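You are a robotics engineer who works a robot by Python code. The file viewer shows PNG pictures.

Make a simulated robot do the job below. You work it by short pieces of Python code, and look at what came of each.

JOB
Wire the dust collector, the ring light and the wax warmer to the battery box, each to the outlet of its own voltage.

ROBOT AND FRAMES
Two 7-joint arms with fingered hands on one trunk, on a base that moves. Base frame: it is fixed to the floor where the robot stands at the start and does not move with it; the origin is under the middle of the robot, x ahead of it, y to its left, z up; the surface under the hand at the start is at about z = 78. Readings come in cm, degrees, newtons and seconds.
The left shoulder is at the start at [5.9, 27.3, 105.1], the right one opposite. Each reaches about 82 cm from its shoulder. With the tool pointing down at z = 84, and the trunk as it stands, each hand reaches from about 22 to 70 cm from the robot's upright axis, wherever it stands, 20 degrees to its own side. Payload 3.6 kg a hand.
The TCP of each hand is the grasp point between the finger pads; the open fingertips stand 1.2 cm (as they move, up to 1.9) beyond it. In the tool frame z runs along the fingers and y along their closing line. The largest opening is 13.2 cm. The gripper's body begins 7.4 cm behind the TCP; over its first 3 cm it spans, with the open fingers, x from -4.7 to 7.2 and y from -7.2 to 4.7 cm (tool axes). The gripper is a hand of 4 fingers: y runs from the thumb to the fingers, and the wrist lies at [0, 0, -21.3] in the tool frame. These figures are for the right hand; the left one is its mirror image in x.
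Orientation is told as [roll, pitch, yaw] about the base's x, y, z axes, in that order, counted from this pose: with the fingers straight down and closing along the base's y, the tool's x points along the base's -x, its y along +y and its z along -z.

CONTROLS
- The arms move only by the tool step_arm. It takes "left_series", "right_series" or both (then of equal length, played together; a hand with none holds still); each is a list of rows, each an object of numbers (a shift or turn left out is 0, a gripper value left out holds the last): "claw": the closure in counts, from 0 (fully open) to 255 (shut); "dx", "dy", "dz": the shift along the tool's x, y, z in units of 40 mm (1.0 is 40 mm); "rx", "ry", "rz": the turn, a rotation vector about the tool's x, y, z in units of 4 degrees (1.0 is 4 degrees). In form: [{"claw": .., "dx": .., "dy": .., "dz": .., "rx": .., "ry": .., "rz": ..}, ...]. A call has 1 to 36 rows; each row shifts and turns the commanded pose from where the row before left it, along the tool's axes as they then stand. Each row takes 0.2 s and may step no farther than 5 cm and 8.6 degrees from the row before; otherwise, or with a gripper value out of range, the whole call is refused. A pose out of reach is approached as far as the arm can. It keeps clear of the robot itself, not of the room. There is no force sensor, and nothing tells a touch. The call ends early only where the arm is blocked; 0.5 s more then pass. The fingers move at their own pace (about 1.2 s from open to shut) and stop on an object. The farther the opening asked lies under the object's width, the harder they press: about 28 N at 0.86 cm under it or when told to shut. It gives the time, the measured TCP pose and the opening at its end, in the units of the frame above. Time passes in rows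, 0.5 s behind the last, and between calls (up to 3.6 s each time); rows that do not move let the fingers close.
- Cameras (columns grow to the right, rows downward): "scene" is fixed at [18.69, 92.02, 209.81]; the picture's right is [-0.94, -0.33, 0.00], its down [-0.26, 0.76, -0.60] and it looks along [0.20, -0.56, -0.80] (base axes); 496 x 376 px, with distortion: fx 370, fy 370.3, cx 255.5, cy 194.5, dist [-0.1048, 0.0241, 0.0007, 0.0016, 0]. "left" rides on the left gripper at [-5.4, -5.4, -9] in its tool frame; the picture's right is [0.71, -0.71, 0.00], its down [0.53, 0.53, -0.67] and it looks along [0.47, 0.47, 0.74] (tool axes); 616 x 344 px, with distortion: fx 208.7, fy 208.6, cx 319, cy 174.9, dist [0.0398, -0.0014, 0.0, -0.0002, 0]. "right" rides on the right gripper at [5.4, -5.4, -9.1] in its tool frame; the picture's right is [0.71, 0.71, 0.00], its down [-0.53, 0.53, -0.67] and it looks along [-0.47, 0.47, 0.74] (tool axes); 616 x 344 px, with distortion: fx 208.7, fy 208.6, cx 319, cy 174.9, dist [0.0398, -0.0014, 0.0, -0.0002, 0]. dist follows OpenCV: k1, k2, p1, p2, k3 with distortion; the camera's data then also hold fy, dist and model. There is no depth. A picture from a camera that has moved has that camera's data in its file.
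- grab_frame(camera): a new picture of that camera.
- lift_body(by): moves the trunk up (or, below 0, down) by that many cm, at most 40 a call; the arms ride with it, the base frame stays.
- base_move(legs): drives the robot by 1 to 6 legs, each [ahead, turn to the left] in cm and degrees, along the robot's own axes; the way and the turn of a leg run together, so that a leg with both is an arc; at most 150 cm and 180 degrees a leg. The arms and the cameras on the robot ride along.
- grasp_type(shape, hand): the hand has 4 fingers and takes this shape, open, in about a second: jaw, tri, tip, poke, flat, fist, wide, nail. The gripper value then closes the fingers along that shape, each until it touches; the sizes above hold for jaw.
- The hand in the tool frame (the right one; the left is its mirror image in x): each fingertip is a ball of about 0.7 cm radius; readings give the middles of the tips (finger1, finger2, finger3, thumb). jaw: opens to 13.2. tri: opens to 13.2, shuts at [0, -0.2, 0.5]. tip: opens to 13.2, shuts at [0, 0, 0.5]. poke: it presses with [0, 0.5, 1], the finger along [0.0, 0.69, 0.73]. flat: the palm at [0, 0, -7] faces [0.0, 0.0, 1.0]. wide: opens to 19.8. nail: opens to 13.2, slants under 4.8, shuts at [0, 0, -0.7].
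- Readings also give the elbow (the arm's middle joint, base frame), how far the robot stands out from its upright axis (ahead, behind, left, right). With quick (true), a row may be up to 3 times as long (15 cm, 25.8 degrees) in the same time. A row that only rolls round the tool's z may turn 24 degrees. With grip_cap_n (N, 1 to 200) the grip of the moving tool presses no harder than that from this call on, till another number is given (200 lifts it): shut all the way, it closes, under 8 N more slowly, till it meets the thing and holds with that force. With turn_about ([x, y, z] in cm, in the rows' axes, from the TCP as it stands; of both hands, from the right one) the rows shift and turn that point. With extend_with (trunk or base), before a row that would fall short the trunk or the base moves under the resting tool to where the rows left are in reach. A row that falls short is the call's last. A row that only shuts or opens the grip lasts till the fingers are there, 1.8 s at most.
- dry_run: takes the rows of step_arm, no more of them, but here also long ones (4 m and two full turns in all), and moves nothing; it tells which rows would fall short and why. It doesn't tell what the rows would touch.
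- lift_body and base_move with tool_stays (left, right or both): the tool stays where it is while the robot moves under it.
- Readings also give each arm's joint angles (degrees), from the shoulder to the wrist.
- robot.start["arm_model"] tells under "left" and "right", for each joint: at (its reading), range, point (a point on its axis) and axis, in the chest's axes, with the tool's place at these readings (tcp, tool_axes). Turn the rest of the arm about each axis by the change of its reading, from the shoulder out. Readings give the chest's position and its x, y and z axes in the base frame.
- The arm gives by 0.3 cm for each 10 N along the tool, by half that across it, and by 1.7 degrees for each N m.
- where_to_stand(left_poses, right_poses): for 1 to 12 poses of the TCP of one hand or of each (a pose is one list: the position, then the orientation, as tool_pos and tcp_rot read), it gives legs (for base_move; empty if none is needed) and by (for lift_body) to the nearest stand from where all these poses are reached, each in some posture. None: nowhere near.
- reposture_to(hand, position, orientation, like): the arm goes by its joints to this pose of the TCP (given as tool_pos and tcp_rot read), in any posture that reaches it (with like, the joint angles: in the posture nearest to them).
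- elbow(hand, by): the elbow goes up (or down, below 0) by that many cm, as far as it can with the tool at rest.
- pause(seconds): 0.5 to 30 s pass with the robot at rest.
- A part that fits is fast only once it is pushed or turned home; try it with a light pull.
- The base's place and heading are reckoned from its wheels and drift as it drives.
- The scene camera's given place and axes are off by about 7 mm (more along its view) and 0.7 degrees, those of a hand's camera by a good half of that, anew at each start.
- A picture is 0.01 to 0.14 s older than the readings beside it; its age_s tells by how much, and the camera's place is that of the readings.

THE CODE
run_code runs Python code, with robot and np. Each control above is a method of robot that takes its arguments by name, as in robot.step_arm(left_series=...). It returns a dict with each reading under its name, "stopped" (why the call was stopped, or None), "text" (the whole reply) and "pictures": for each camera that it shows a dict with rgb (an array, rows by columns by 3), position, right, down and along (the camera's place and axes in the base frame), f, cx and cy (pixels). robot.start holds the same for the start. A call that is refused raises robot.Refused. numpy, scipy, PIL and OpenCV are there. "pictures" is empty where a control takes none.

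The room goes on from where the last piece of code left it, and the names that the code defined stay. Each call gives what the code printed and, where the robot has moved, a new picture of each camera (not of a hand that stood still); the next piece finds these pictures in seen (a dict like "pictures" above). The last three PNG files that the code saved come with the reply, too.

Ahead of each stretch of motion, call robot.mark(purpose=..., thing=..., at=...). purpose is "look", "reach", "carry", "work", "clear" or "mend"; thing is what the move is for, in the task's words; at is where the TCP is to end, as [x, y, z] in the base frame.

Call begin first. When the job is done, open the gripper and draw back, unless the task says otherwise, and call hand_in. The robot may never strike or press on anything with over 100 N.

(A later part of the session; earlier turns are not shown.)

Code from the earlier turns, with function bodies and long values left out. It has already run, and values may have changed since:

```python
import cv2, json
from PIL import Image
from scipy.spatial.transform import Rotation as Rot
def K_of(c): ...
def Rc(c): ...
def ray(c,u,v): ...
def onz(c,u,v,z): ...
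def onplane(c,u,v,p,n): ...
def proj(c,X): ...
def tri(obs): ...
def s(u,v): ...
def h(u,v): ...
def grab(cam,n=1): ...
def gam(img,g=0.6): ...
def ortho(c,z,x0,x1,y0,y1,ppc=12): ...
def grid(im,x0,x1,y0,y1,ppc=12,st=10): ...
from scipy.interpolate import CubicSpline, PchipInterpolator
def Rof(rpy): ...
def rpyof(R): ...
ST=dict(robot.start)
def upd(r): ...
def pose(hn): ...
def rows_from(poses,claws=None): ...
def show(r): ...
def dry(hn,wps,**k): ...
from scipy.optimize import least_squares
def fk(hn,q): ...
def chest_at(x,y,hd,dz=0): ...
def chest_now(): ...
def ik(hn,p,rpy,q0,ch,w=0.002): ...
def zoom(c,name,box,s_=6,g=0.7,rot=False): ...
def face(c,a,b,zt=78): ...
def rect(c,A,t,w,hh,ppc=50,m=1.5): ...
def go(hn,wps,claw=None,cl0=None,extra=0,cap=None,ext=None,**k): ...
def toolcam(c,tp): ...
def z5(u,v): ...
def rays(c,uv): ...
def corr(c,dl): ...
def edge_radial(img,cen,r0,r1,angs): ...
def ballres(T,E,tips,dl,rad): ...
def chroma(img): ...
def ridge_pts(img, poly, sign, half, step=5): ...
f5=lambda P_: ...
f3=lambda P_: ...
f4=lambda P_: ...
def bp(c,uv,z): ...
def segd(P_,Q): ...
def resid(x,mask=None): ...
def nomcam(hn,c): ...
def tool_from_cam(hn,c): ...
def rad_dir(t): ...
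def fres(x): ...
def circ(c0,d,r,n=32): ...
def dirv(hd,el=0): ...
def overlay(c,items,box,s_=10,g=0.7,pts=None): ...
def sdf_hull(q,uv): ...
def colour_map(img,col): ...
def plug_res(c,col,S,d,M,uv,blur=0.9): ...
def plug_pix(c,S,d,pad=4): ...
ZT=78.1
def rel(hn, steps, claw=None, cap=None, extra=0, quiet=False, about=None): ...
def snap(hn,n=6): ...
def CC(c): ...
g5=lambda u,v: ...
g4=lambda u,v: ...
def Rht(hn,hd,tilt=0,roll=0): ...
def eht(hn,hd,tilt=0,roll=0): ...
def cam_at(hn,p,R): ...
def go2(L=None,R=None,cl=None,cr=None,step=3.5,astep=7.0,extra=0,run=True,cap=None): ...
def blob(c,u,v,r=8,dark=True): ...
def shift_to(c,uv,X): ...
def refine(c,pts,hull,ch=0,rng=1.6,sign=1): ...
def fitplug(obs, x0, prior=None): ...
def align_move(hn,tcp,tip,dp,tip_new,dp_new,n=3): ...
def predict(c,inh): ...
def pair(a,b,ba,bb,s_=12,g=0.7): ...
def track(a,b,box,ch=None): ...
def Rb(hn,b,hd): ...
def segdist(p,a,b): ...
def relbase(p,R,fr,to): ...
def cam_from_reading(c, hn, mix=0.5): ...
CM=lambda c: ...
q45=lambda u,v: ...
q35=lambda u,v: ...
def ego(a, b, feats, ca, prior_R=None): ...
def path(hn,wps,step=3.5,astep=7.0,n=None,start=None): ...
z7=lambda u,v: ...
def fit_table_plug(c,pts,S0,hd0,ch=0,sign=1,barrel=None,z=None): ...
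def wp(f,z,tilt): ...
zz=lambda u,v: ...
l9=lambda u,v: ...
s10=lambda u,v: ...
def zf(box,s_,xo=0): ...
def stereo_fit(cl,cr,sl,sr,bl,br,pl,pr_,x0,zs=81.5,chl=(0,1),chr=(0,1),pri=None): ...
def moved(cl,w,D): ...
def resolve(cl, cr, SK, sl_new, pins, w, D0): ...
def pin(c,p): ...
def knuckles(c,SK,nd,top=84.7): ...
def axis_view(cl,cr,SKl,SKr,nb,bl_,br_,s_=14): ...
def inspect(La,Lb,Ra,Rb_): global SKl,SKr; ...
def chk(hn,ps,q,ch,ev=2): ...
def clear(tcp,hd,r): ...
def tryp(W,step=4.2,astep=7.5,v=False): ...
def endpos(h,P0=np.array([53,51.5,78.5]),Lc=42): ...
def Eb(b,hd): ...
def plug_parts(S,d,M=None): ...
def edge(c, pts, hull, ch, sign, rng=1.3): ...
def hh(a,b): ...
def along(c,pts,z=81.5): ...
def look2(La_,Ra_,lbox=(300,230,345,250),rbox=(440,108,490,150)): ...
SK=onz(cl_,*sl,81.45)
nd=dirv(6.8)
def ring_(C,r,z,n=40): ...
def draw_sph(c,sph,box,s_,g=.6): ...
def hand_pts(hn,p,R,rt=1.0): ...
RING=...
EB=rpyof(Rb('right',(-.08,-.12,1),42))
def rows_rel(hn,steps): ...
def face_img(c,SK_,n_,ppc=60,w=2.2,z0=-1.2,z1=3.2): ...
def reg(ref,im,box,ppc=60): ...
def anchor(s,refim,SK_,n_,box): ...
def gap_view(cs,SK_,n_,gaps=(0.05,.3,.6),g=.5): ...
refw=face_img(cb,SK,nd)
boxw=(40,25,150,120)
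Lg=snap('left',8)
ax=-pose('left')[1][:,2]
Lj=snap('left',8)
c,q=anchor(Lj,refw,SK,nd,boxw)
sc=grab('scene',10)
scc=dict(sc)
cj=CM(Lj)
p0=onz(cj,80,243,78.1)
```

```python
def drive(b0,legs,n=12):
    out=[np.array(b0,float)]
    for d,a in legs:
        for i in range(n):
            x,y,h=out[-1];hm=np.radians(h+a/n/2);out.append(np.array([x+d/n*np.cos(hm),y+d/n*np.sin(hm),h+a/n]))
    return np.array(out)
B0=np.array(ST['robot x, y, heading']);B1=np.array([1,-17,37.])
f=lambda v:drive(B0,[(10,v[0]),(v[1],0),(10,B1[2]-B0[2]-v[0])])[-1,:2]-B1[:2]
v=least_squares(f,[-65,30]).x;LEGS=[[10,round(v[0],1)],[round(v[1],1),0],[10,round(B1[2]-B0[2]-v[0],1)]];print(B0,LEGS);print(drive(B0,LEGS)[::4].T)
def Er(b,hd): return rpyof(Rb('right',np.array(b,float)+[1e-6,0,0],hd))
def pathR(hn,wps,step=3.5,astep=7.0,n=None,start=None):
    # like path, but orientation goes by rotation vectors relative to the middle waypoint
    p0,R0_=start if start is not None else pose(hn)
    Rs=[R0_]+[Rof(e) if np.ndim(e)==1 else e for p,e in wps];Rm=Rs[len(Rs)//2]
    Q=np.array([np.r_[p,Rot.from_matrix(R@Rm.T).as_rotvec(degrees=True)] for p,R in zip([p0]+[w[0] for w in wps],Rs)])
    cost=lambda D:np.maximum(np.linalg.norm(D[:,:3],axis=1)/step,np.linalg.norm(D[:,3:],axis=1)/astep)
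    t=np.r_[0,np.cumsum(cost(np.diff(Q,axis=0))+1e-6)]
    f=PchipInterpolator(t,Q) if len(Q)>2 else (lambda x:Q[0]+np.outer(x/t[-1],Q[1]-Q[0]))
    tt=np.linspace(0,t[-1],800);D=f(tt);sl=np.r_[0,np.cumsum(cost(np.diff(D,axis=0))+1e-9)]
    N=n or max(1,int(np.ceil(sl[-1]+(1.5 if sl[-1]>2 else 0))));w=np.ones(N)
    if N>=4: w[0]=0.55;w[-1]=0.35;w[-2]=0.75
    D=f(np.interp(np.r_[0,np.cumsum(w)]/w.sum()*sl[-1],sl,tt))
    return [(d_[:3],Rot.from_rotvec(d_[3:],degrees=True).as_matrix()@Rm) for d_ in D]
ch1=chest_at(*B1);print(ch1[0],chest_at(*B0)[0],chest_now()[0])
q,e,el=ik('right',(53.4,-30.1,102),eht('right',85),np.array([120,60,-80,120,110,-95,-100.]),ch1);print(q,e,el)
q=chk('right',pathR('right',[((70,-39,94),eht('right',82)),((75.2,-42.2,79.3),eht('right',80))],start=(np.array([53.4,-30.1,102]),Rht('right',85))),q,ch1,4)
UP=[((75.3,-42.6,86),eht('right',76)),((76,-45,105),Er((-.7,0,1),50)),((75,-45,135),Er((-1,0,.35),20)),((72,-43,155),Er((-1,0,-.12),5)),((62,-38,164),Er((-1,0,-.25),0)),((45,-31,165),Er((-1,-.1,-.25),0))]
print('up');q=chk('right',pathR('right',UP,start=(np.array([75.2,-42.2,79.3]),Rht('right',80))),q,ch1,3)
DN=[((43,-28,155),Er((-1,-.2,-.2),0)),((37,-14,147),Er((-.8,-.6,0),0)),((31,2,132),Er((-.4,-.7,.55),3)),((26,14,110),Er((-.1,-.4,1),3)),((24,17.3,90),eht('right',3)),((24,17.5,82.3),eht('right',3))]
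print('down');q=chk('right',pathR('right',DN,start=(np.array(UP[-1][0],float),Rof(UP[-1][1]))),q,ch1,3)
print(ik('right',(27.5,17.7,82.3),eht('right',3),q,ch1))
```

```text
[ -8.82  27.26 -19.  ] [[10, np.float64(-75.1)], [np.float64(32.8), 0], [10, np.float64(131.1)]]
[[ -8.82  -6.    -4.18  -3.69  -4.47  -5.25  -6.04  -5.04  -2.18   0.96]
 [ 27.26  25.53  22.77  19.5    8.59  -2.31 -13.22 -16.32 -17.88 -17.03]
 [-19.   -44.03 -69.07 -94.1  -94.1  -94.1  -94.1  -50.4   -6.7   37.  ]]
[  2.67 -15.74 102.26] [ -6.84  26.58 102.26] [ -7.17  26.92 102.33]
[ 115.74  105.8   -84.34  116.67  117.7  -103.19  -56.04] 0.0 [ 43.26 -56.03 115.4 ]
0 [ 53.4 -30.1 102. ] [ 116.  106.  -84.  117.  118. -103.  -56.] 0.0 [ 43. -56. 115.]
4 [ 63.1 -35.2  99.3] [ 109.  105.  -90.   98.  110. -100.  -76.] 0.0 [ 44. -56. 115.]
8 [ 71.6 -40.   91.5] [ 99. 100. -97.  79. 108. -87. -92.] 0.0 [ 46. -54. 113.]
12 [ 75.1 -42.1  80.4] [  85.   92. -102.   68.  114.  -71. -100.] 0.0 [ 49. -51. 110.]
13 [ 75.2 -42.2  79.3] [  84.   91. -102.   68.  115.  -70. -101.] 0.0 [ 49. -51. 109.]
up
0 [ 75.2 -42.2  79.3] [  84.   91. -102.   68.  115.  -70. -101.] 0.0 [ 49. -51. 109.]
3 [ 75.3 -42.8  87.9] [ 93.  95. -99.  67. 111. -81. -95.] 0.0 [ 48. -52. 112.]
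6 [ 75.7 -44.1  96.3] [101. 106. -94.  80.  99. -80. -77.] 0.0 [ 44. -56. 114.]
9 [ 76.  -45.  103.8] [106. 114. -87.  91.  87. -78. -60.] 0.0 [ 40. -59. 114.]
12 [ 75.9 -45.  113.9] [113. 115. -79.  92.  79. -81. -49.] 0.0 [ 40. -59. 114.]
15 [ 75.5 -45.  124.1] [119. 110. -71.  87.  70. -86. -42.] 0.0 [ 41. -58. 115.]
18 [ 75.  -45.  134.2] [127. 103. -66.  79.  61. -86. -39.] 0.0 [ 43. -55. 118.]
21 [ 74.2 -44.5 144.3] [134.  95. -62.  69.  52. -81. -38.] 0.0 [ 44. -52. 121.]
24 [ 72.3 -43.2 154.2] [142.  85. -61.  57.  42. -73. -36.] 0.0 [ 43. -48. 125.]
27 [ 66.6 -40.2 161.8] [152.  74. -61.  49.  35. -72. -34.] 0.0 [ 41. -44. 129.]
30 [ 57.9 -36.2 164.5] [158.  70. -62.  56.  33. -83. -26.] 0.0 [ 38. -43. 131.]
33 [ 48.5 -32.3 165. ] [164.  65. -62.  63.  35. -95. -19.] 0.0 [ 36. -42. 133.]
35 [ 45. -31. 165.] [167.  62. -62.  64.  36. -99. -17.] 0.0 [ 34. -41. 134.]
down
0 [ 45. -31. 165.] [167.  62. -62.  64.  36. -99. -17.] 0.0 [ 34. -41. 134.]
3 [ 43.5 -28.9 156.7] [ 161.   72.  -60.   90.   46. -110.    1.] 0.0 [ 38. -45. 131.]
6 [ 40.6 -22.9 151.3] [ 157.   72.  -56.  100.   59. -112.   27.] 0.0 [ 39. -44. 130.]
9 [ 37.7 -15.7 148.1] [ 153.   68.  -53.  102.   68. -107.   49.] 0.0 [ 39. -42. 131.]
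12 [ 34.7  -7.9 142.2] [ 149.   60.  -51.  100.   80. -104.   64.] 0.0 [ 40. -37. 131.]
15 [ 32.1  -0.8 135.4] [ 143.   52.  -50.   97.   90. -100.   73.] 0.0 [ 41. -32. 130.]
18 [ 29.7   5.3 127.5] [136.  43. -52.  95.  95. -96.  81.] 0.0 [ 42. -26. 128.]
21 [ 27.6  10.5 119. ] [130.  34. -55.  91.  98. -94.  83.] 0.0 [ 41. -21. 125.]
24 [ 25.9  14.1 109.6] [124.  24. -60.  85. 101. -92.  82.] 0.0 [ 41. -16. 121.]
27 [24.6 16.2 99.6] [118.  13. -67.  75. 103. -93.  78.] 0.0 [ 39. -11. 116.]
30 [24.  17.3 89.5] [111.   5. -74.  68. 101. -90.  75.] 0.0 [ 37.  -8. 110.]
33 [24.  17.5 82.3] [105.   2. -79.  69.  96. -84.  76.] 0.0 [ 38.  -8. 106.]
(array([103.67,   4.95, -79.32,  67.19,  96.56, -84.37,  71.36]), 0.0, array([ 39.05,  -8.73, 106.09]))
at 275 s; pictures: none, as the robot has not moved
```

```python
B1=np.array([7,-7,15.]);B2=drive(B1,[(-12,0)])[-1]
f=lambda v:drive(B0,[(9,v[0]),(v[1],0),(9,B1[2]-B0[2]-v[0])])[-1,:2]-B1[:2]
v=least_squares(f,[-65,30]).x;LEGS=[[9,round(float(v[0]),1)],[round(float(v[1]),1),0],[9,round(float(B1[2]-B0[2]-v[0]),1)]];print(LEGS);TR=drive(B0,LEGS);print(TR[::4].T)
def b2w(b,p): return np.r_[b[:2]+p[0]*dirv(b[2])[:2]+p[1]*dirv(b[2]+90)[:2],p[2]]
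PLd=b2w(B0,(30,14,112));PRd=b2w(B0,(34,-38,103));print(PLd,PRd)
WL=[((30.5,11,93),Eb((0,.2,1),2)),(PLd,eht('left',-30))]
WR=[((45.4,6.3,92.8),EB),((41.3,3.6,95),eht('right',44,14)),((33,-3,97.5),eht('right',45,12)),(PRd,eht('right',46,0))]
ch=chest_now();ql=chk('left',path('left',WL),np.array(ST['left_joint angles']),ch,4);qr=chk('right',path('right',WR),np.array(ST['right_joint angles']),ch,4)
n=max(len(path('left',WL)),len(path('right',WR)))-1
print([(hh(hand_pts('left',*a),hand_pts('right',*b))[0].item(),hh(RING,hand_pts('right',*b))[0].item()) for a,b in zip(path('left',WL,n=n),path('right',WR,n=n))][:12])
def arm_pts(hn,q,ch):
    a,R,P_=fk(hn,q);W_=lambda x:ch[1]@x+ch[0];sh,el,wr=W_(P_[1]),W_(P_[3]),W_(P_[5])
    return [(sh+(el-sh)*t,6.) for t in np.linspace(0,1,6)]+[(el+(wr-el)*t,5.) for t in np.linspace(.2,.9,5)]+hand_pts(hn,W_(a),ch[1]@R)
print([min(hh(RING[::3],arm_pts(hn,q_,chest_at(*b)))[0].item() for b in TR[::2]) for hn,q_ in(('left',ql),('right',qr))])
ch1=chest_at(*B1);ch2=chest_at(*B2);p1=b2w(B1,(34,-38,103))
q=chk('right',pathR('right',[((70,-40,94),eht('right',80)),((75.2,-42.2,79.3),eht('right',80))],start=(p1,Rht('right',80))),qr,ch1,6)
UP=[((75.3,-42.6,86),eht('right',76)),((76,-45,105),Er((-.7,0,1),50)),((75,-45,135),Er((-1,0,.3),20)),((72,-43,155),Er((-1,0,-.2),5)),((65,-38,162),Er((-1,0,-.3),0)),((57,-35,164),Er((-1,0,-.3),0))]
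print('up');ps=pathR('right',UP,start=(np.array([75.2,-42.2,79.3]),Rht('right',80)));q=chk('right',ps,q,ch1,4)
DN=[((43,-30,155),Er((-1,-.1,-.1),0)),((37,-14,147),Er((-.8,-.5,0),0)),((31,2,132),Er((-.45,-.65,.5),3)),((26,14,110),Er((-.15,-.4,1),3)),((24,17.3,90),eht('right',3)),((24,17.5,82.3),eht('right',3))]
print('down',B2);q=chk('right',pathR('right',DN,start=relbase(*ps[-1],B1,B2)),q,ch2,4)
for P_,hd in(((27.5,17.7,82.3),3),((42.5,-27,79.3),-68),((31,-11,82.3),9)): print(ik('right',P_,eht('right',hd),q,ch2))
go2(L=WL,R=WR,run=False)
```

```text
[[9, -62.2], [23.6, 0], [9, 96.2]]
[[ -8.82  -6.22  -4.3   -3.32  -2.12  -0.92   0.29   1.53   4.01   6.98]
 [ 27.26  25.8   23.51  20.69  12.91   5.14  -2.63  -5.32  -6.94  -7.  ]
 [-19.   -39.73 -60.47 -81.2  -81.2  -81.2  -81.2  -49.13 -17.07  15.  ]]
[ 24.1   30.73 112.  ] [ 10.96 -19.74 103.  ]
0 [32.3  8.3 85.4] [ 117.   28. -101.   92.  111.  -52.   57.] 0.0 [ 33.  41. 116.]
4 [29.8 12.4 95.5] [126.  36. -95.  96. 122. -66.  54.] 0.0 [ 31.  45. 122.]
8 [ 26.9  20.3 104.9] [135.  48. -90. 102. 133. -81.  41.] 0.0 [ 28.  51. 126.]
12 [ 24.3  29.8 111.5] [142.  62. -87. 109. 140. -94.  23.] 0.0 [ 25.  58. 128.]
13 [ 24.1  30.7 112. ] [143.  63. -87. 109. 141. -95.  21.] 0.0 [ 25.  59. 128.]
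0 [45.8  6.4 90. ] [102.  21. -73.  50.  99. -87. -56.] 0.0 [ 18.  -8. 108.]
4 [38.9  1.8 95.9] [100.  43. -67.  82. 101. -87. -47.] 0.0 [ 12. -19. 111.]
8 [29.  -6.1 98.6] [ 98.  64. -63. 102. 107. -92. -47.] 0.0 [  4. -26. 112.]
12 [ 18.9 -13.8 101.2] [ 97.  84. -60. 113. 116. -99. -54.] 0.0 [ -6. -30. 114.]
16 [ 11.  -19.7 103. ] [  97.   99.  -59.  117.  120. -106.  -64.] 0.0 [-14. -30. 115.]
[(4.94, 3.31), (5.16, 3.07), (4.48, 2.28), (4.31, 2.68), (4.93, 2.96), (5.98, 3.49), (8.51, 5.44), (11.73, 8.01), (15.29, 10.78), (19.05, 13.58), (22.93, 16.3), (26.91, 18.92)]
[6.92, 16.01]
0 [ 49.7 -34.9 103. ] [  97.  100.  -59.  118.  120. -106.  -63.] 0.0 [ 35. -58. 115.]
6 [ 66.7 -39.   97.1] [  91.   83.  -68.   82.  102. -102.  -90.] 0.0 [ 42. -53. 112.]
12 [ 75.1 -42.1  80.5] [  77.   68.  -73.   55.   96.  -84. -107.] 0.0 [ 47. -48. 104.]
13 [ 75.2 -42.2  79.3] [  76.   67.  -74.   54.   96.  -83. -107.] 0.0 [ 47. -48. 104.]
up
0 [ 75.2 -42.2  79.3] [  76.   67.  -74.   54.   96.  -83. -107.] 0.0 [ 47. -48. 104.]
4 [ 75.5 -43.3  91.3] [ 86.  74. -71.  58.  96. -91. -97.] 0.0 [ 46. -50. 109.]
8 [ 75.9 -44.8 101. ] [ 89.  88. -66.  78.  90. -80. -73.] 0.0 [ 40. -55. 112.]
12 [ 75.9 -45.  114.1] [ 97.  94. -61.  84.  82. -76. -56.] 0.0 [ 37. -56. 115.]
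16 [ 75.4 -45.  127.7] [108.  91. -56.  78.  73. -76. -45.] 0.0 [ 38. -55. 117.]
20 [ 74.5 -44.8 141.2] [119.  84. -52.  67.  64. -70. -40.] 0.0 [ 39. -52. 120.]
24 [ 72.2 -43.1 154.5] [131.  74. -51.  53.  53. -58. -35.] 0.0 [ 39. -47. 124.]
28 [ 63.6 -37.3 162.6] [144.  67. -53.  52.  46. -65. -26.] 0.0 [ 37. -43. 129.]
31 [ 57. -35. 164.] [150.  66. -54.  59.  45. -75. -23.] 0.0 [ 35. -43. 130.]
down [ -4.59 -10.11  15.  ]
0 [ 45.4 -38.1 164. ] [150.  66. -54.  59.  45. -75. -23.] 0.0 [ 23. -46. 130.]
4 [ 43. -30. 155.] [146.  70. -55.  81.  55. -90.  -1.] 0.0 [ 24. -48. 129.]
8 [ 39.2 -19.8 150. ] [141.  68. -50.  93.  66. -87.  28.] 0.0 [ 26. -47. 128.]
12 [ 35.1  -8.8 143.2] [139.  60. -49.  96.  77. -85.  47.] 0.0 [ 28. -43. 129.]
16 [ 31.5   0.7 133.7] [135.  47. -48.  92.  92. -85.  56.] 0.0 [ 30. -36. 128.]
20 [ 28.4   8.5 122.6] [131.  33. -53.  88.  98. -85.  63.] 0.0 [ 31. -28. 125.]
24 [ 26.   14.  110.1] [127.  17. -60.  79. 103. -87.  62.] 0.0 [ 31. -20. 121.]
28 [24.3 16.7 96.5] [121.   0. -69.  63. 106. -91.  57.] 0.0 [ 29. -13. 114.]
32 [24.  17.5 83.5] [111.  -8. -79.  60. 100. -84.  56.] 0.0 [ 28. -11. 107.]
33 [24.  17.5 82.3] [110.  -8. -80.  60. 100. -83.  56.] 0.0 [ 28. -11. 107.]
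(array([109.14,  -8.04, -80.08,  54.05, 100.16, -83.47,  49.79]), 0.0, array([ 28.54, -11.1 , 106.35]))
(array([ 90.75,  75.09, -91.43, 120.01,  93.17, -71.38, 100.38]), 0.0, array([ 33.68, -53.05, 109.63]))
(array([ 97.44,  46.31, -82.9 , 124.86,  93.95, -78.63,  58.9 ]), 0.0, array([ 39.33, -38.18, 109.07]))
16 DRY: every row is in reach
left fingertips at the last pose, as now bent (base frame): [[22.4, 30.2, 111.4], [24.5, 28.9, 111.4], [25.8, 31.1, 111.4], [23.6, 32.3, 111.4]]
right fingertips at the last pose, as now bent (base frame): [[9.9, -19.7, 102.0], [10.9, -18.6, 102.0], [11.9, -19.7, 102.0], [10.9, -20.8, 102.0]]
at 275 s; pictures: scene
```

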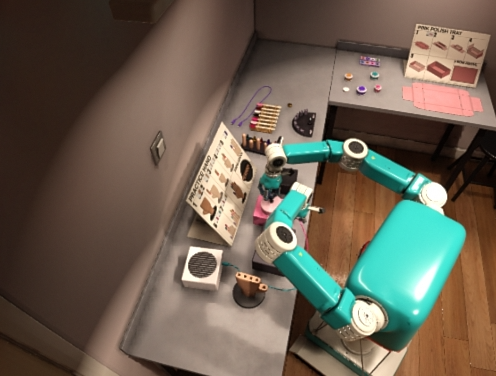

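```python
robot.mark(purpose='clear',thing='wax warmer',at=[float(v) for v in PRd])
r=go2(L=WL,R=WR,cl=235,cr=215)
sc=grab('scene',8);zoom(sc,'s.png',(215,130,335,300),6)
Rk=snap('right',6);zoom(Rk,'r.png',(300,60,560,260),4,.6)
```

```text
stopped None t 279.1
left [24.14, 30.73, 111.88] [-0.2, -0.2, -165.2] w 1.06 q [136.8, 62.7, -78.1, 109.5, 138.7, -98.6, 24.8] el [26.91, 58.65, 126.96]
right [10.8, -19.87, 102.71] [-0.3, 0.5, 1.2] w 1.98 q [95.9, 98.9, -58.4, 117.8, 119.6, -106.7, -63.7] el [-14.34, -30.02, 114.67]
at 279 s; pictures: scene, right, left, s.png, r.png
```

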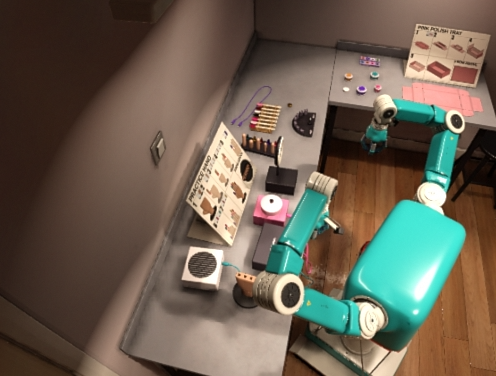

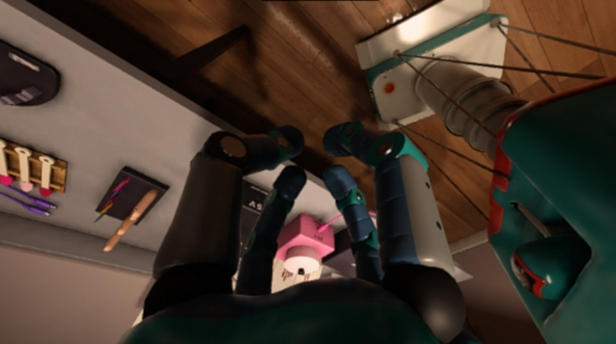

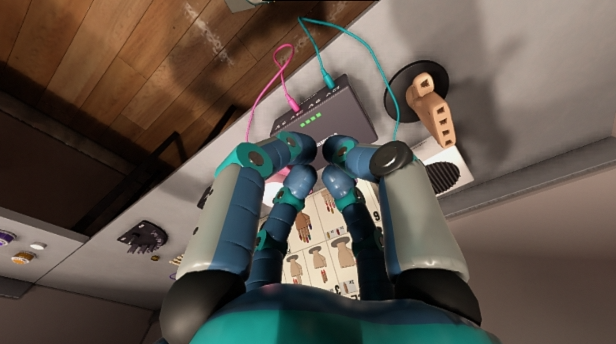

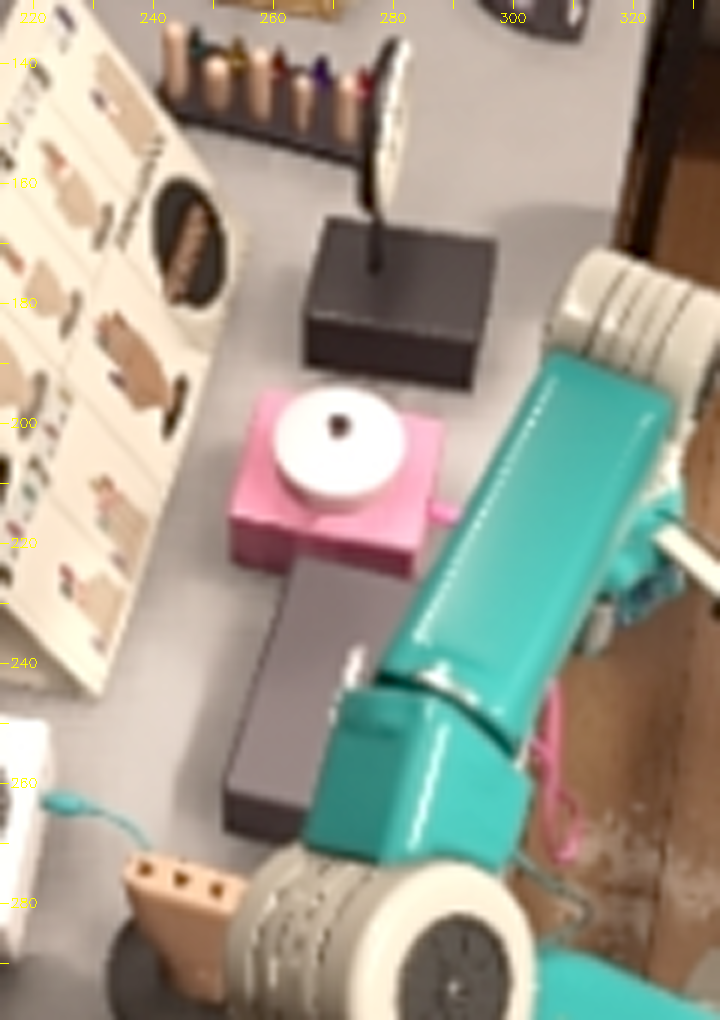

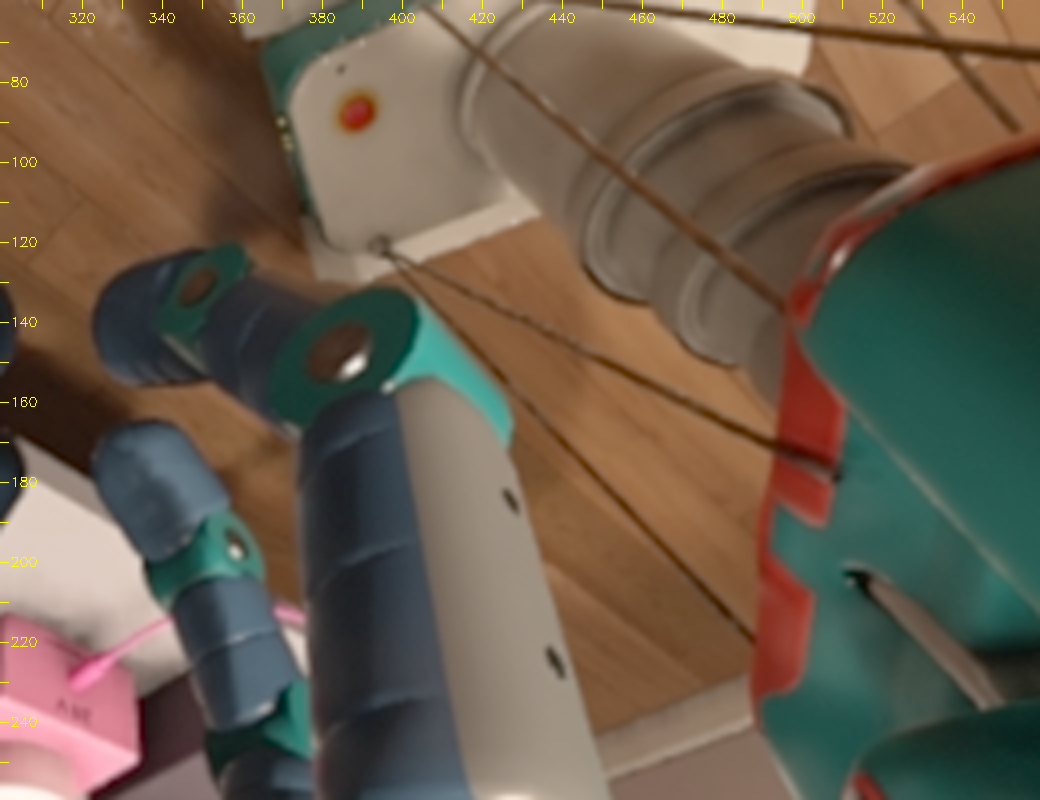

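```python
Lk=snap('left',6);ck=CM(Lk);scc=dict(sc);scc['position']=np.array(sc['position'])+[2.3,-.4,-.7]
print('pink',tri([(scc,309,272.5),(ck,291,50)]),'teal',tri([(scc,312.7,281.5),(ck,301,19)]))
crk=CM(Rk)
print('strut foot',[onz(crk,394,121,z) for z in(15,25,35)],'base corner',[onz(crk,379,130,z) for z in(5,15,25)],ST['stands out'])
zoom(Lk,'l.png',(220,0,420,130),6,.6)
for b in TR[::3]: print(b,b2w(b,(14,20,0))[:2],b2w(b,(-14,20,0))[:2])
```

```text
pink (array([22.17, 25.39, 72.96]), [0.81, 0.81]) teal (array([19.45, 29.71, 74.69]), [0.37, 0.37])
strut foot [array([12.92, 37.16, 15.  ]), array([12.16, 30.74, 25.  ]), array([11.4 , 24.32, 35.  ])] base corner [array([22.66, 42.49,  5.  ]), array([21.06, 36.18, 15.  ]), array([19.46, 29.86, 25.  ])] [39.7, 25.0, 47.2, 63.3]
[ -8.82  27.26 -19.  ] [10.93 41.61] [-15.55  50.73]
[ -6.82  26.25 -34.55] [16.06 34.78] [-7.01 50.66]
[ -5.16  24.74 -50.1 ] [19.17 26.83] [ 1.21 48.31]
[ -3.96  22.84 -65.65] [20.03 18.33] [ 8.48 43.84]
[ -3.32  20.69 -81.2 ] [18.58  9.91] [14.3  37.58]
[ -2.42  14.86 -81.2 ] [19.48  4.08] [15.2  31.75]
[ -1.52   9.03 -81.2 ] [20.39 -1.75] [16.1  25.92]
[ -0.62   3.2  -81.2 ] [21.29 -7.58] [17.01 20.09]
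[  0.29  -2.63 -81.2 ] [ 22.19 -13.41] [17.91 14.26]
[  1.08  -4.72 -57.15] [25.48 -5.64] [10.29 17.89]
[  2.66  -6.31 -33.1 ] [25.31  2.8 ] [ 1.85 18.09]
[ 4.74 -7.11 -9.05] [21.72 10.44] [-5.94 14.84]
[ 6.98 -7.   15.  ] [15.32 15.95] [-11.72   8.7 ]
at 279 s; pictures: l.png
```

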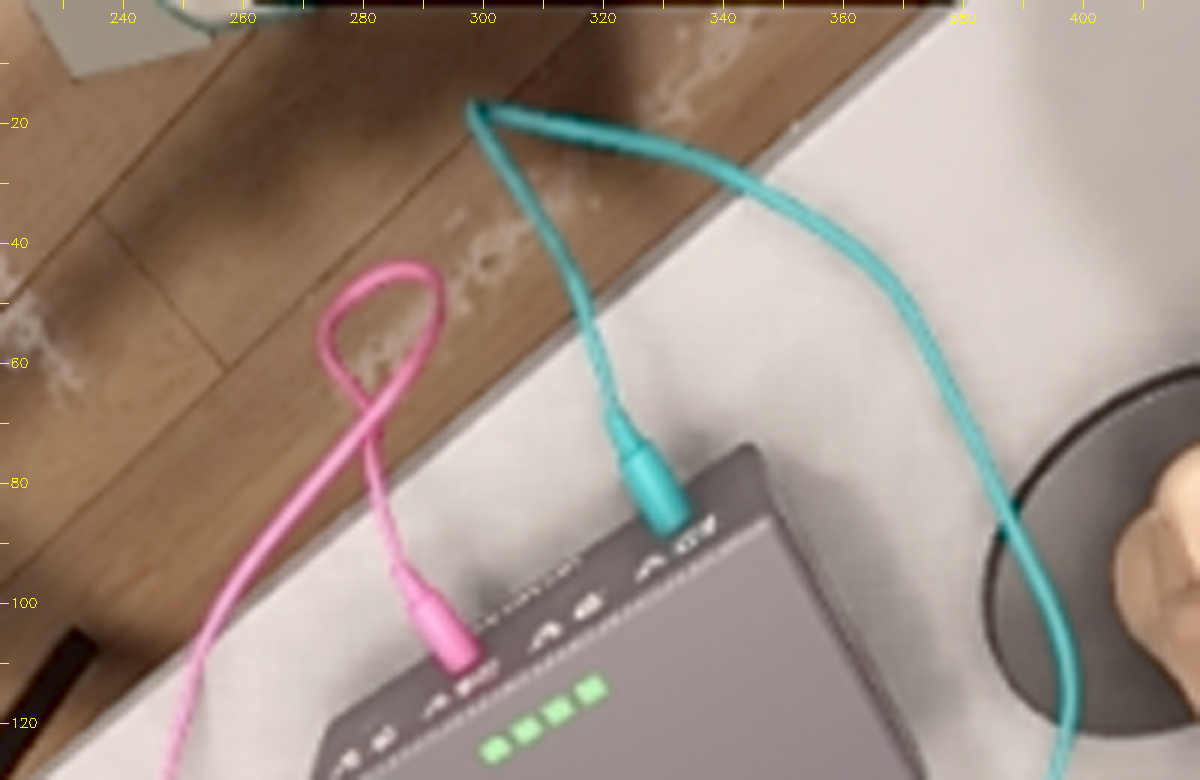

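```python
def w2b(b,p): d=np.array(p[:2])-b[:2];return np.r_[d@dirv(b[2])[:2],d@dirv(b[2]+90)[:2],p[2]]
zoom(sc,'s.png',(330,180,480,376),5)
for z in(76,82,88):
    print(z,[w2b(B0,onz(scc,u,v,z)) for u,v in[(361,252),(366,241),(398,349),(372,339)]],[w2b(B0,onz(crk,u,v,z)) for u,v in[(490,235),(491,180),(497,132),(520,110),(560,95)]])
```

```text
76 [array([ 16.83, -10.68,  76.  ]), array([ 17.66, -16.48,  76.  ]), array([-12.51,  15.04,  76.  ]), array([-3.41, 17.5 , 76.  ])] [array([ 8.17, 27.63, 76.  ]), array([ 9.02,  2.42, 76.  ]), array([  8.77, -11.26,  76.  ]), array([  5.64, -14.55,  76.  ]), array([  0.36, -14.77,  76.  ])]
82 [array([16.4 , -7.02, 82.  ]), array([ 17.19, -12.56,  82.  ]), array([-11.62,  17.54,  82.  ]), array([-2.93, 19.89, 82.  ])] [array([11.93, 15.51, 82.  ]), array([12.64, -5.48, 82.  ]), array([ 12.43, -16.87,  82.  ]), array([  9.83, -19.6 ,  82.  ]), array([  5.43, -19.78,  82.  ])]
88 [array([15.96, -3.35, 88.  ]), array([16.72, -8.63, 88.  ]), array([-10.73,  20.04,  88.  ]), array([-2.45, 22.28, 88.  ])] [array([15.69,  3.38, 88.  ]), array([ 16.26, -13.38,  88.  ]), array([ 16.09, -22.47,  88.  ]), array([ 14.01, -24.65,  88.  ]), array([ 10.5, -24.8,  88. ])]
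at 279 s; pictures: s.png
```

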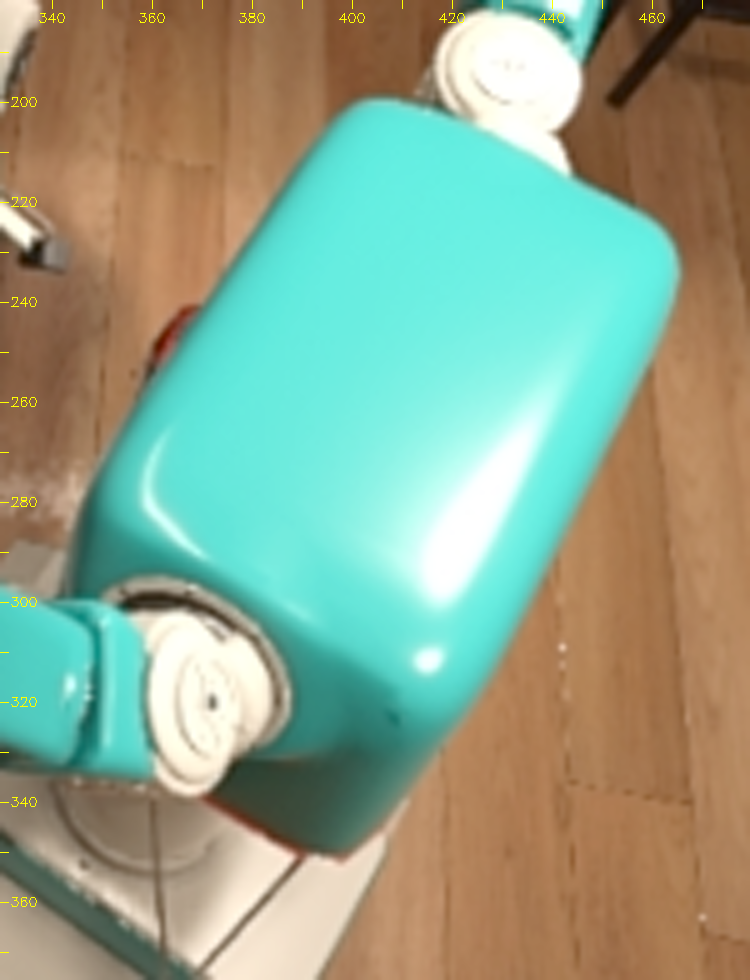

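```python
f=lambda v:drive(B0,[(3,v[0]),(v[1],0),(10,B1[2]-B0[2]-v[0])])[-1,:2]-B1[:2]
v=least_squares(f,[-65,30]).x;LEGS=[[3,round(float(v[0]),1)],[round(float(v[1]),1),0],[10,round(float(B1[2]-B0[2]-v[0]),1)]];print(LEGS);TR=drive(B0,LEGS)
print([np.round(b2w(b,(14,19,0))[:2]).tolist() for b in TR[::3]])
ql=np.array(ST['left_joint angles']);qr=np.array(ST['right_joint angles'])
cl_r=[min(hh(RING[::3],arm_pts(hn,q_,chest_at(*b)))[0].item() for b in TR[::2]) for hn,q_ in(('left',ql),('right',qr))];print(cl_r)
sc_before=sc
if min(cl_r)>5:
    robot.mark(purpose='reach',thing='purple cable plug',at=[75.2,-42.2,84])
    r=upd(robot.base_move(legs=LEGS));show(r);print(r['robot x, y, heading'])
    Rk=snap('right',8);Lk=snap('left',6);sc=grab('scene',6)
```

```text
[[3, -58.2], [28.2, 0], [10, 92.2]]
[[11.0, 41.0], [14.0, 35.0], [16.0, 29.0], [16.0, 22.0], [15.0, 16.0], [16.0, 9.0], [18.0, 2.0], [19.0, -5.0], [21.0, -12.0], [24.0, -5.0], [24.0, 3.0], [21.0, 10.0], [16.0, 15.0]]
[6.79, 16.11]
stopped None t 288.4
left [31.35, 11.04, 111.76] [-0.1, 0.1, -128.8] w 1.06 q [136.7, 62.8, -77.9, 109.6, 138.5, -98.7, 24.8] el [17.46, 35.15, 126.67]
right [50.51, -37.51, 102.57] [-0.4, 0.5, 37.4] w 1.98 q [95.9, 98.6, -58.3, 117.9, 119.6, -106.7, -63.2] el [35.85, -60.78, 114.67]
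[6.7, -11.53, 16.9]
at 288 s; pictures: scene, right, left
```

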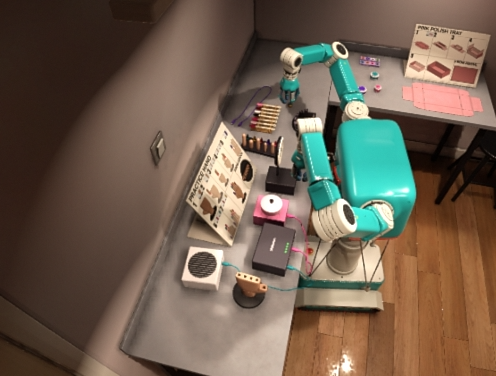

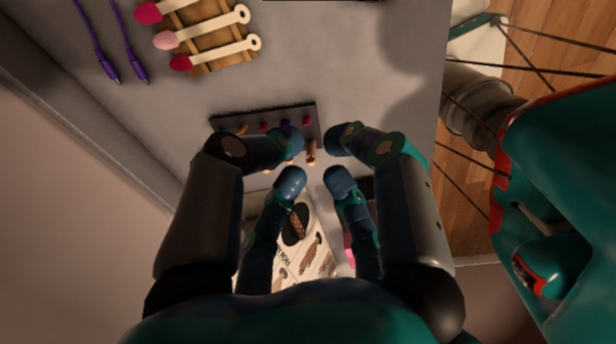

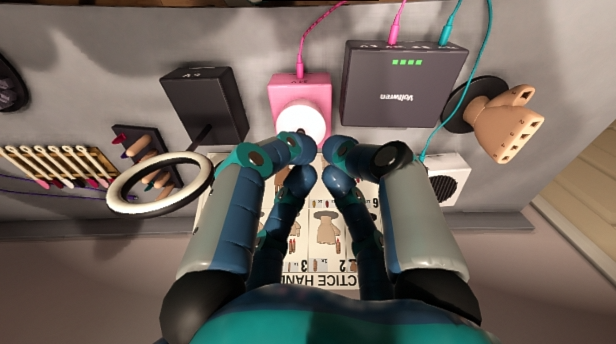

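```python
crk=CM(Rk);clk=CM(Lk)
Image.fromarray(grid(ortho(crk,78.6,30,95,-70,-10,14),30,95,-70,-10,14,5)).save('r.png')
Image.fromarray(grid(gam(ortho(clk,84.7,20,65,-25,45,18),.55),20,65,-25,45,18,5)).save('l.png')
zoom(Rk,'s.png',(70,0,200,110),9)
```

```text
at 288 s; pictures: r.png, l.png, s.png
```

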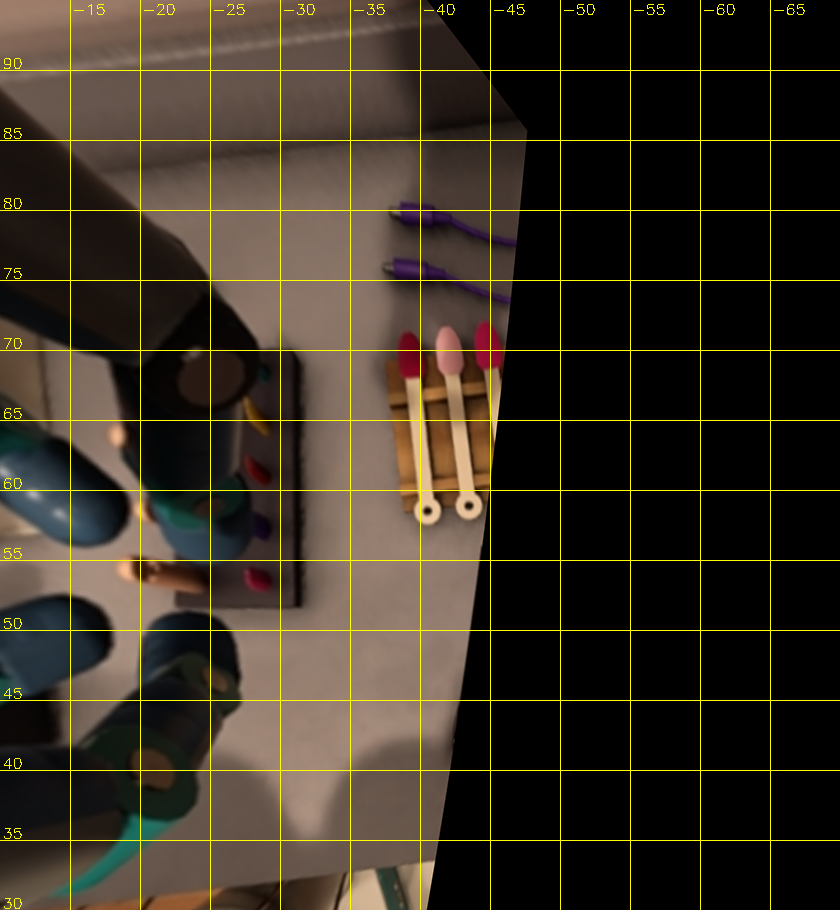

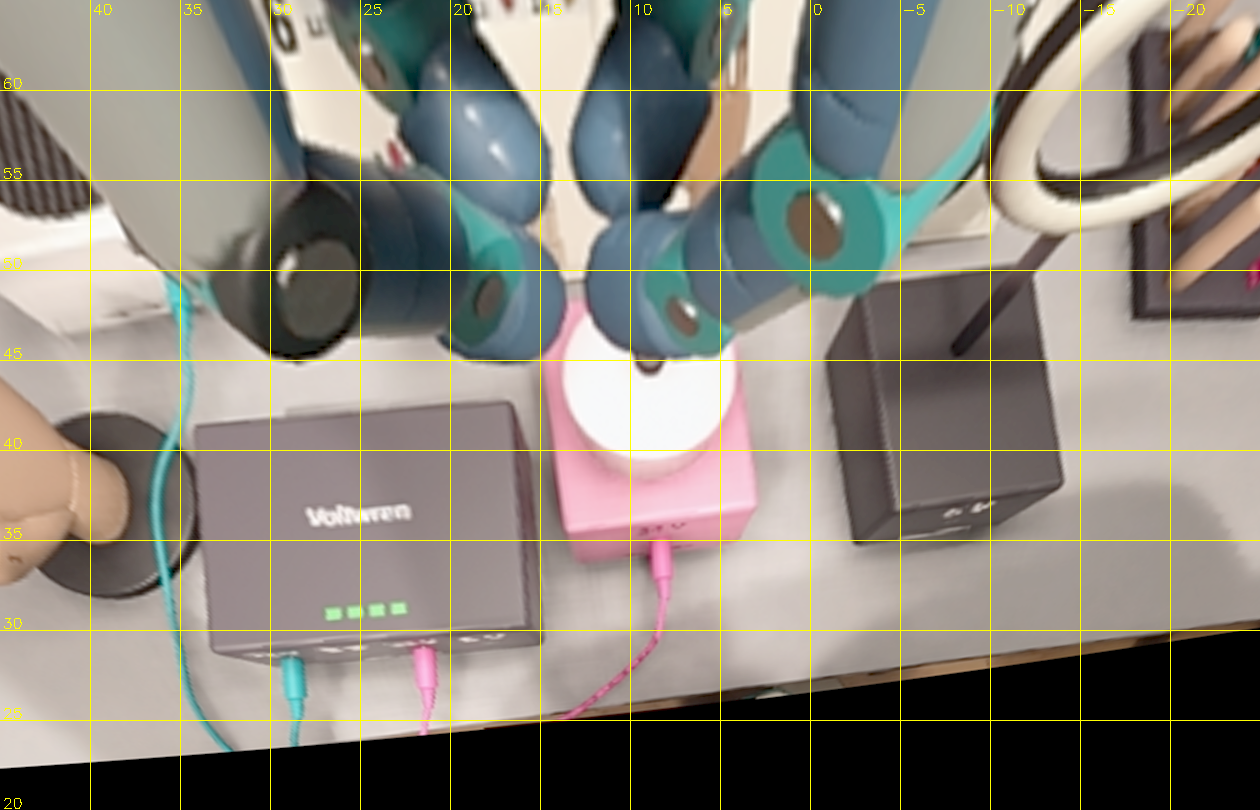

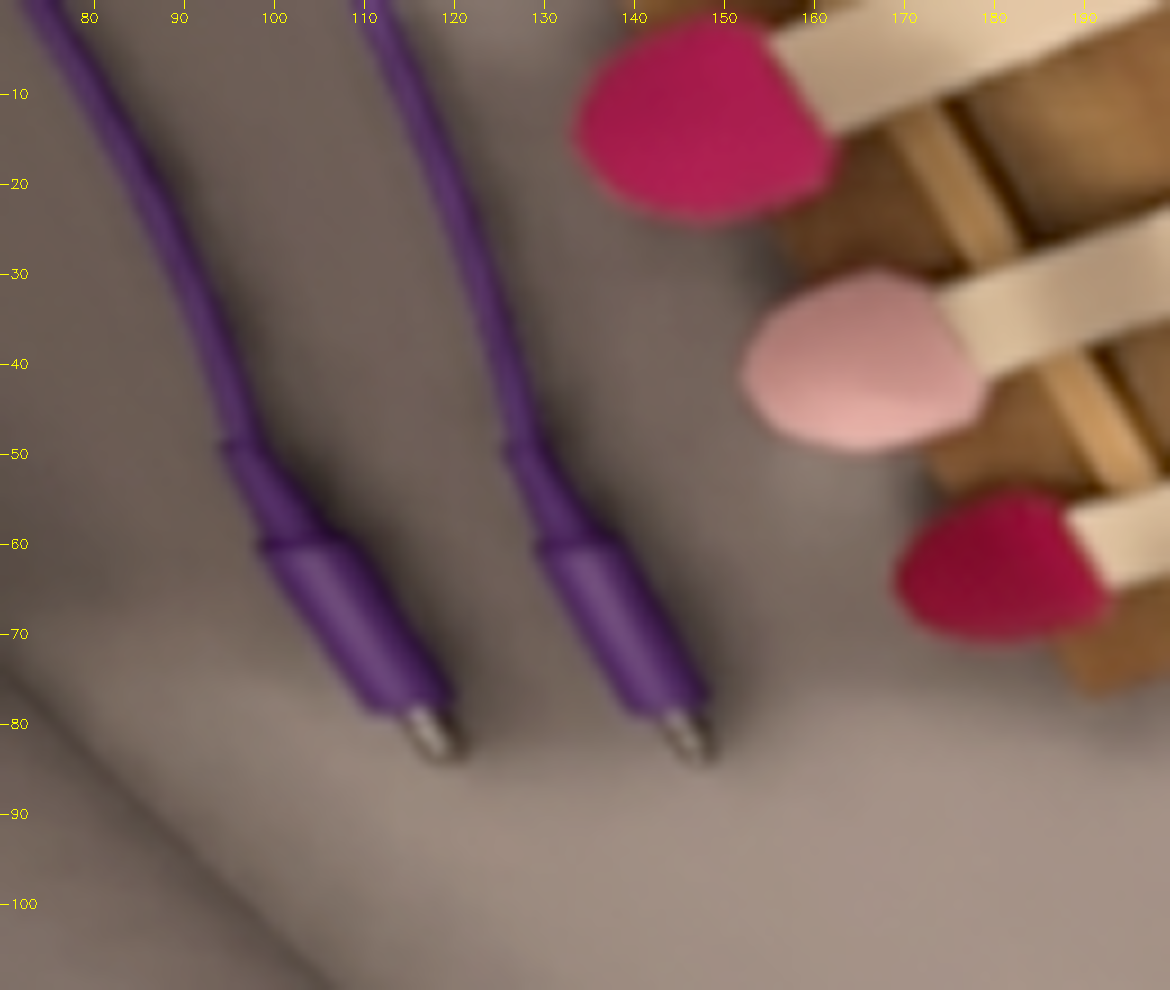

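```python
pg=np.array([75.35,-42.0,84.2])
WR=[((68,-41,96),eht('right',80)),((74.8,-42,88),eht('right',79)),(pg,eht('right',79))]
robot.mark(purpose='reach',thing='purple cable plug',at=[float(v) for v in pg])
r=go2(R=WR,cr=192)
R1p=snap('right',8);print(CM(R1p)['tcp'][0],R1p['tips'])
zoom(R1p,'r.png',(270,90,380,200),9,.55)
```

```text
stopped None t 291.2
left [31.39, 11.02, 111.71] [0.1, 0.1, -128.9] w 1.06 q [136.4, 63.0, -77.9, 110.1, 138.3, -98.3, 25.0] el [17.26, 35.26, 126.8]
right [75.31, -42.05, 84.02] [0.2, 0.1, 33.9] w 3.08 q [78.3, 67.9, -67.3, 58.6, 93.2, -90.4, -99.5] el [47.98, -51.35, 105.32]
[ 75.29 -42.01  84.11] [[ 2.32  0.01  0.51]
 [ 0.04  2.24  0.59]
 [-2.35  0.    0.5 ]
 [ 0.05 -2.31  0.56]]
at 291 s; pictures: scene, right, r.png
```

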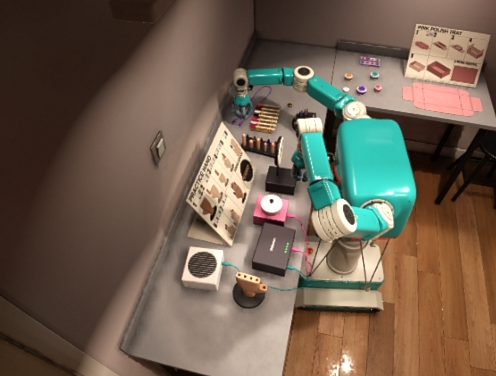

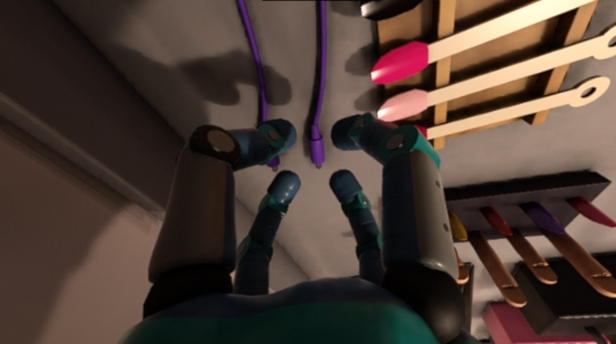

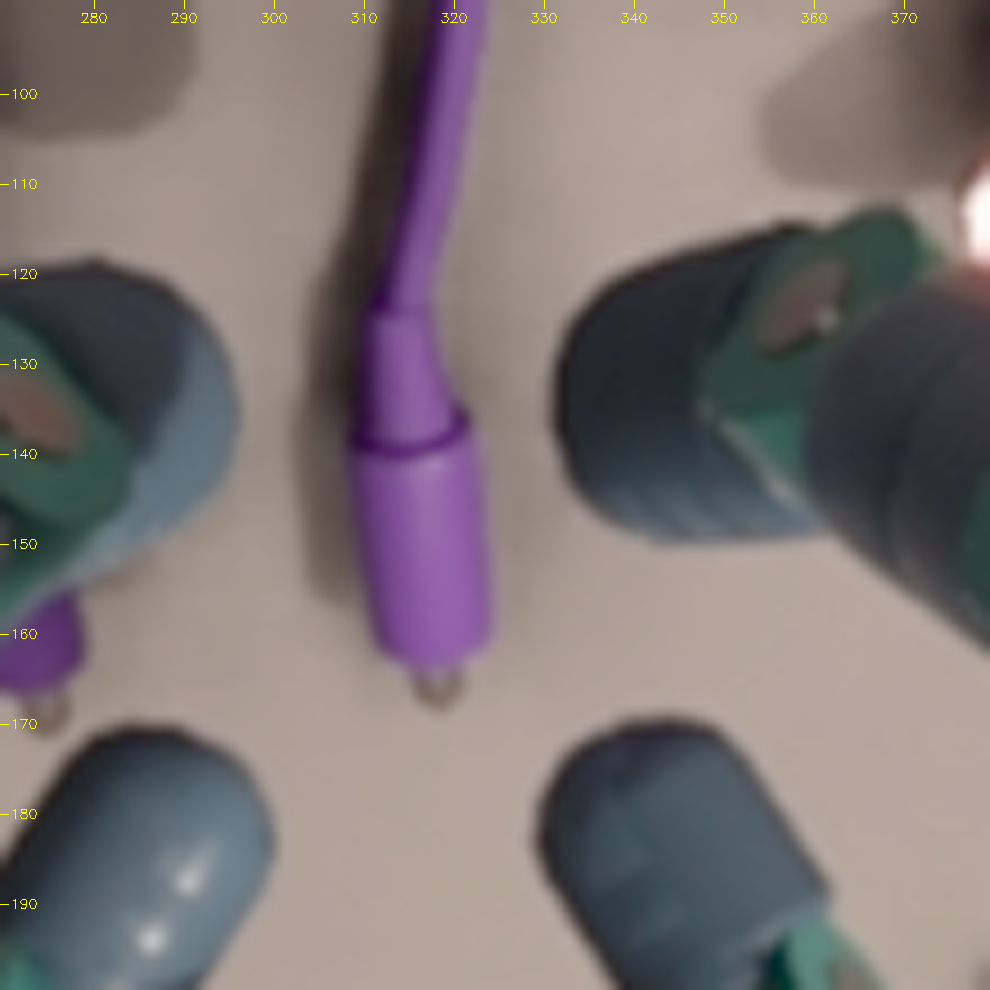

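```python
cR=CM(R1p);Z=zf((270,90,380,200),9)
body=Z([(349,450),(360,550),(374,640),(474,440),(484,540),(493,630),(410,668),(462,662)]);rel_=Z([(368,320),(364,400),(434,320),(450,390),(380,293)])
x0=np.r_[75.6,-40.4,ZT+.575,84,0];pri=(x0.copy(),np.array([1,1,0.01,20,0.05]))
x,sd,fu=fitplug([(cR,0,body,.4),(cR,1,rel_,.6),(cR,2,Z([(439,711),(414,685),(463,685)]),.6)],x0,pri);print(x,sd,np.round(fu,1),cR['tcp'][0])
p,R=cR['tcp'];tips=[(p+R@t,.7) for t in R1p['tips']]
im=draw_sph(cR,tips,(270,100,370,210),8,.55);Image.fromarray(np.hstack([im,overlay(cR,[(x[:3],dirv(x[3]))],(290,100,340,210),8,.55)])).save('r.png')
cord=np.array([onz(cR,u,v,78.35) for u,v in Z([(405,300),(425,200),(445,100),(460,0)])]);print(cord)
S4=x[:3];d4=dirv(x[3])
for hd in(76,79):
    tcp=S4-.5*d4-1.05*dirv(hd);print(hd,tcp,clear(tcp,hd,2.3))
print('swatch tips',tri([(cR,378,114),(crk,152,41)]),tri([(cR,371,75),(crk,133.5,14)]),'plug tip',tri([(cR,*Z([(439,686)])[0]),(crk,146.3,82)]))
```

```text
[ 75.59 -40.43  78.68  83.04   0.  ] [0.02 0.03 0.01 0.61 0.05] [-0.2  0.5  0.  -0.6 -0.1  0.5  0.4  0.3 -0.3  0.7  0.5  0.9  1.7  0.6 -0.6 -0.3 -0.  -0.   0.1 -0.   0. ] [ 75.29 -42.01  84.11]
[[ 75.4  -41.57  78.35]
 [ 75.04 -42.42  78.35]
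 [ 74.71 -43.21  78.35]
 [ 74.44 -43.94  78.35]]
76 [ 75.28 -41.94  78.68] [0.27 0.42 0.47 0.99]
79 [ 75.33 -41.96  78.68] [0.31 0.39 0.33 1.11]
swatch tips (array([ 70.85, -42.2 ,  79.86]), [0.1, 0.1]) (array([ 71.2 , -44.81,  79.78]), [0.16, 0.16]) plug tip (array([ 75.91, -37.58,  78.65]), [0.05, 0.05])
at 291 s; pictures: r.png
```

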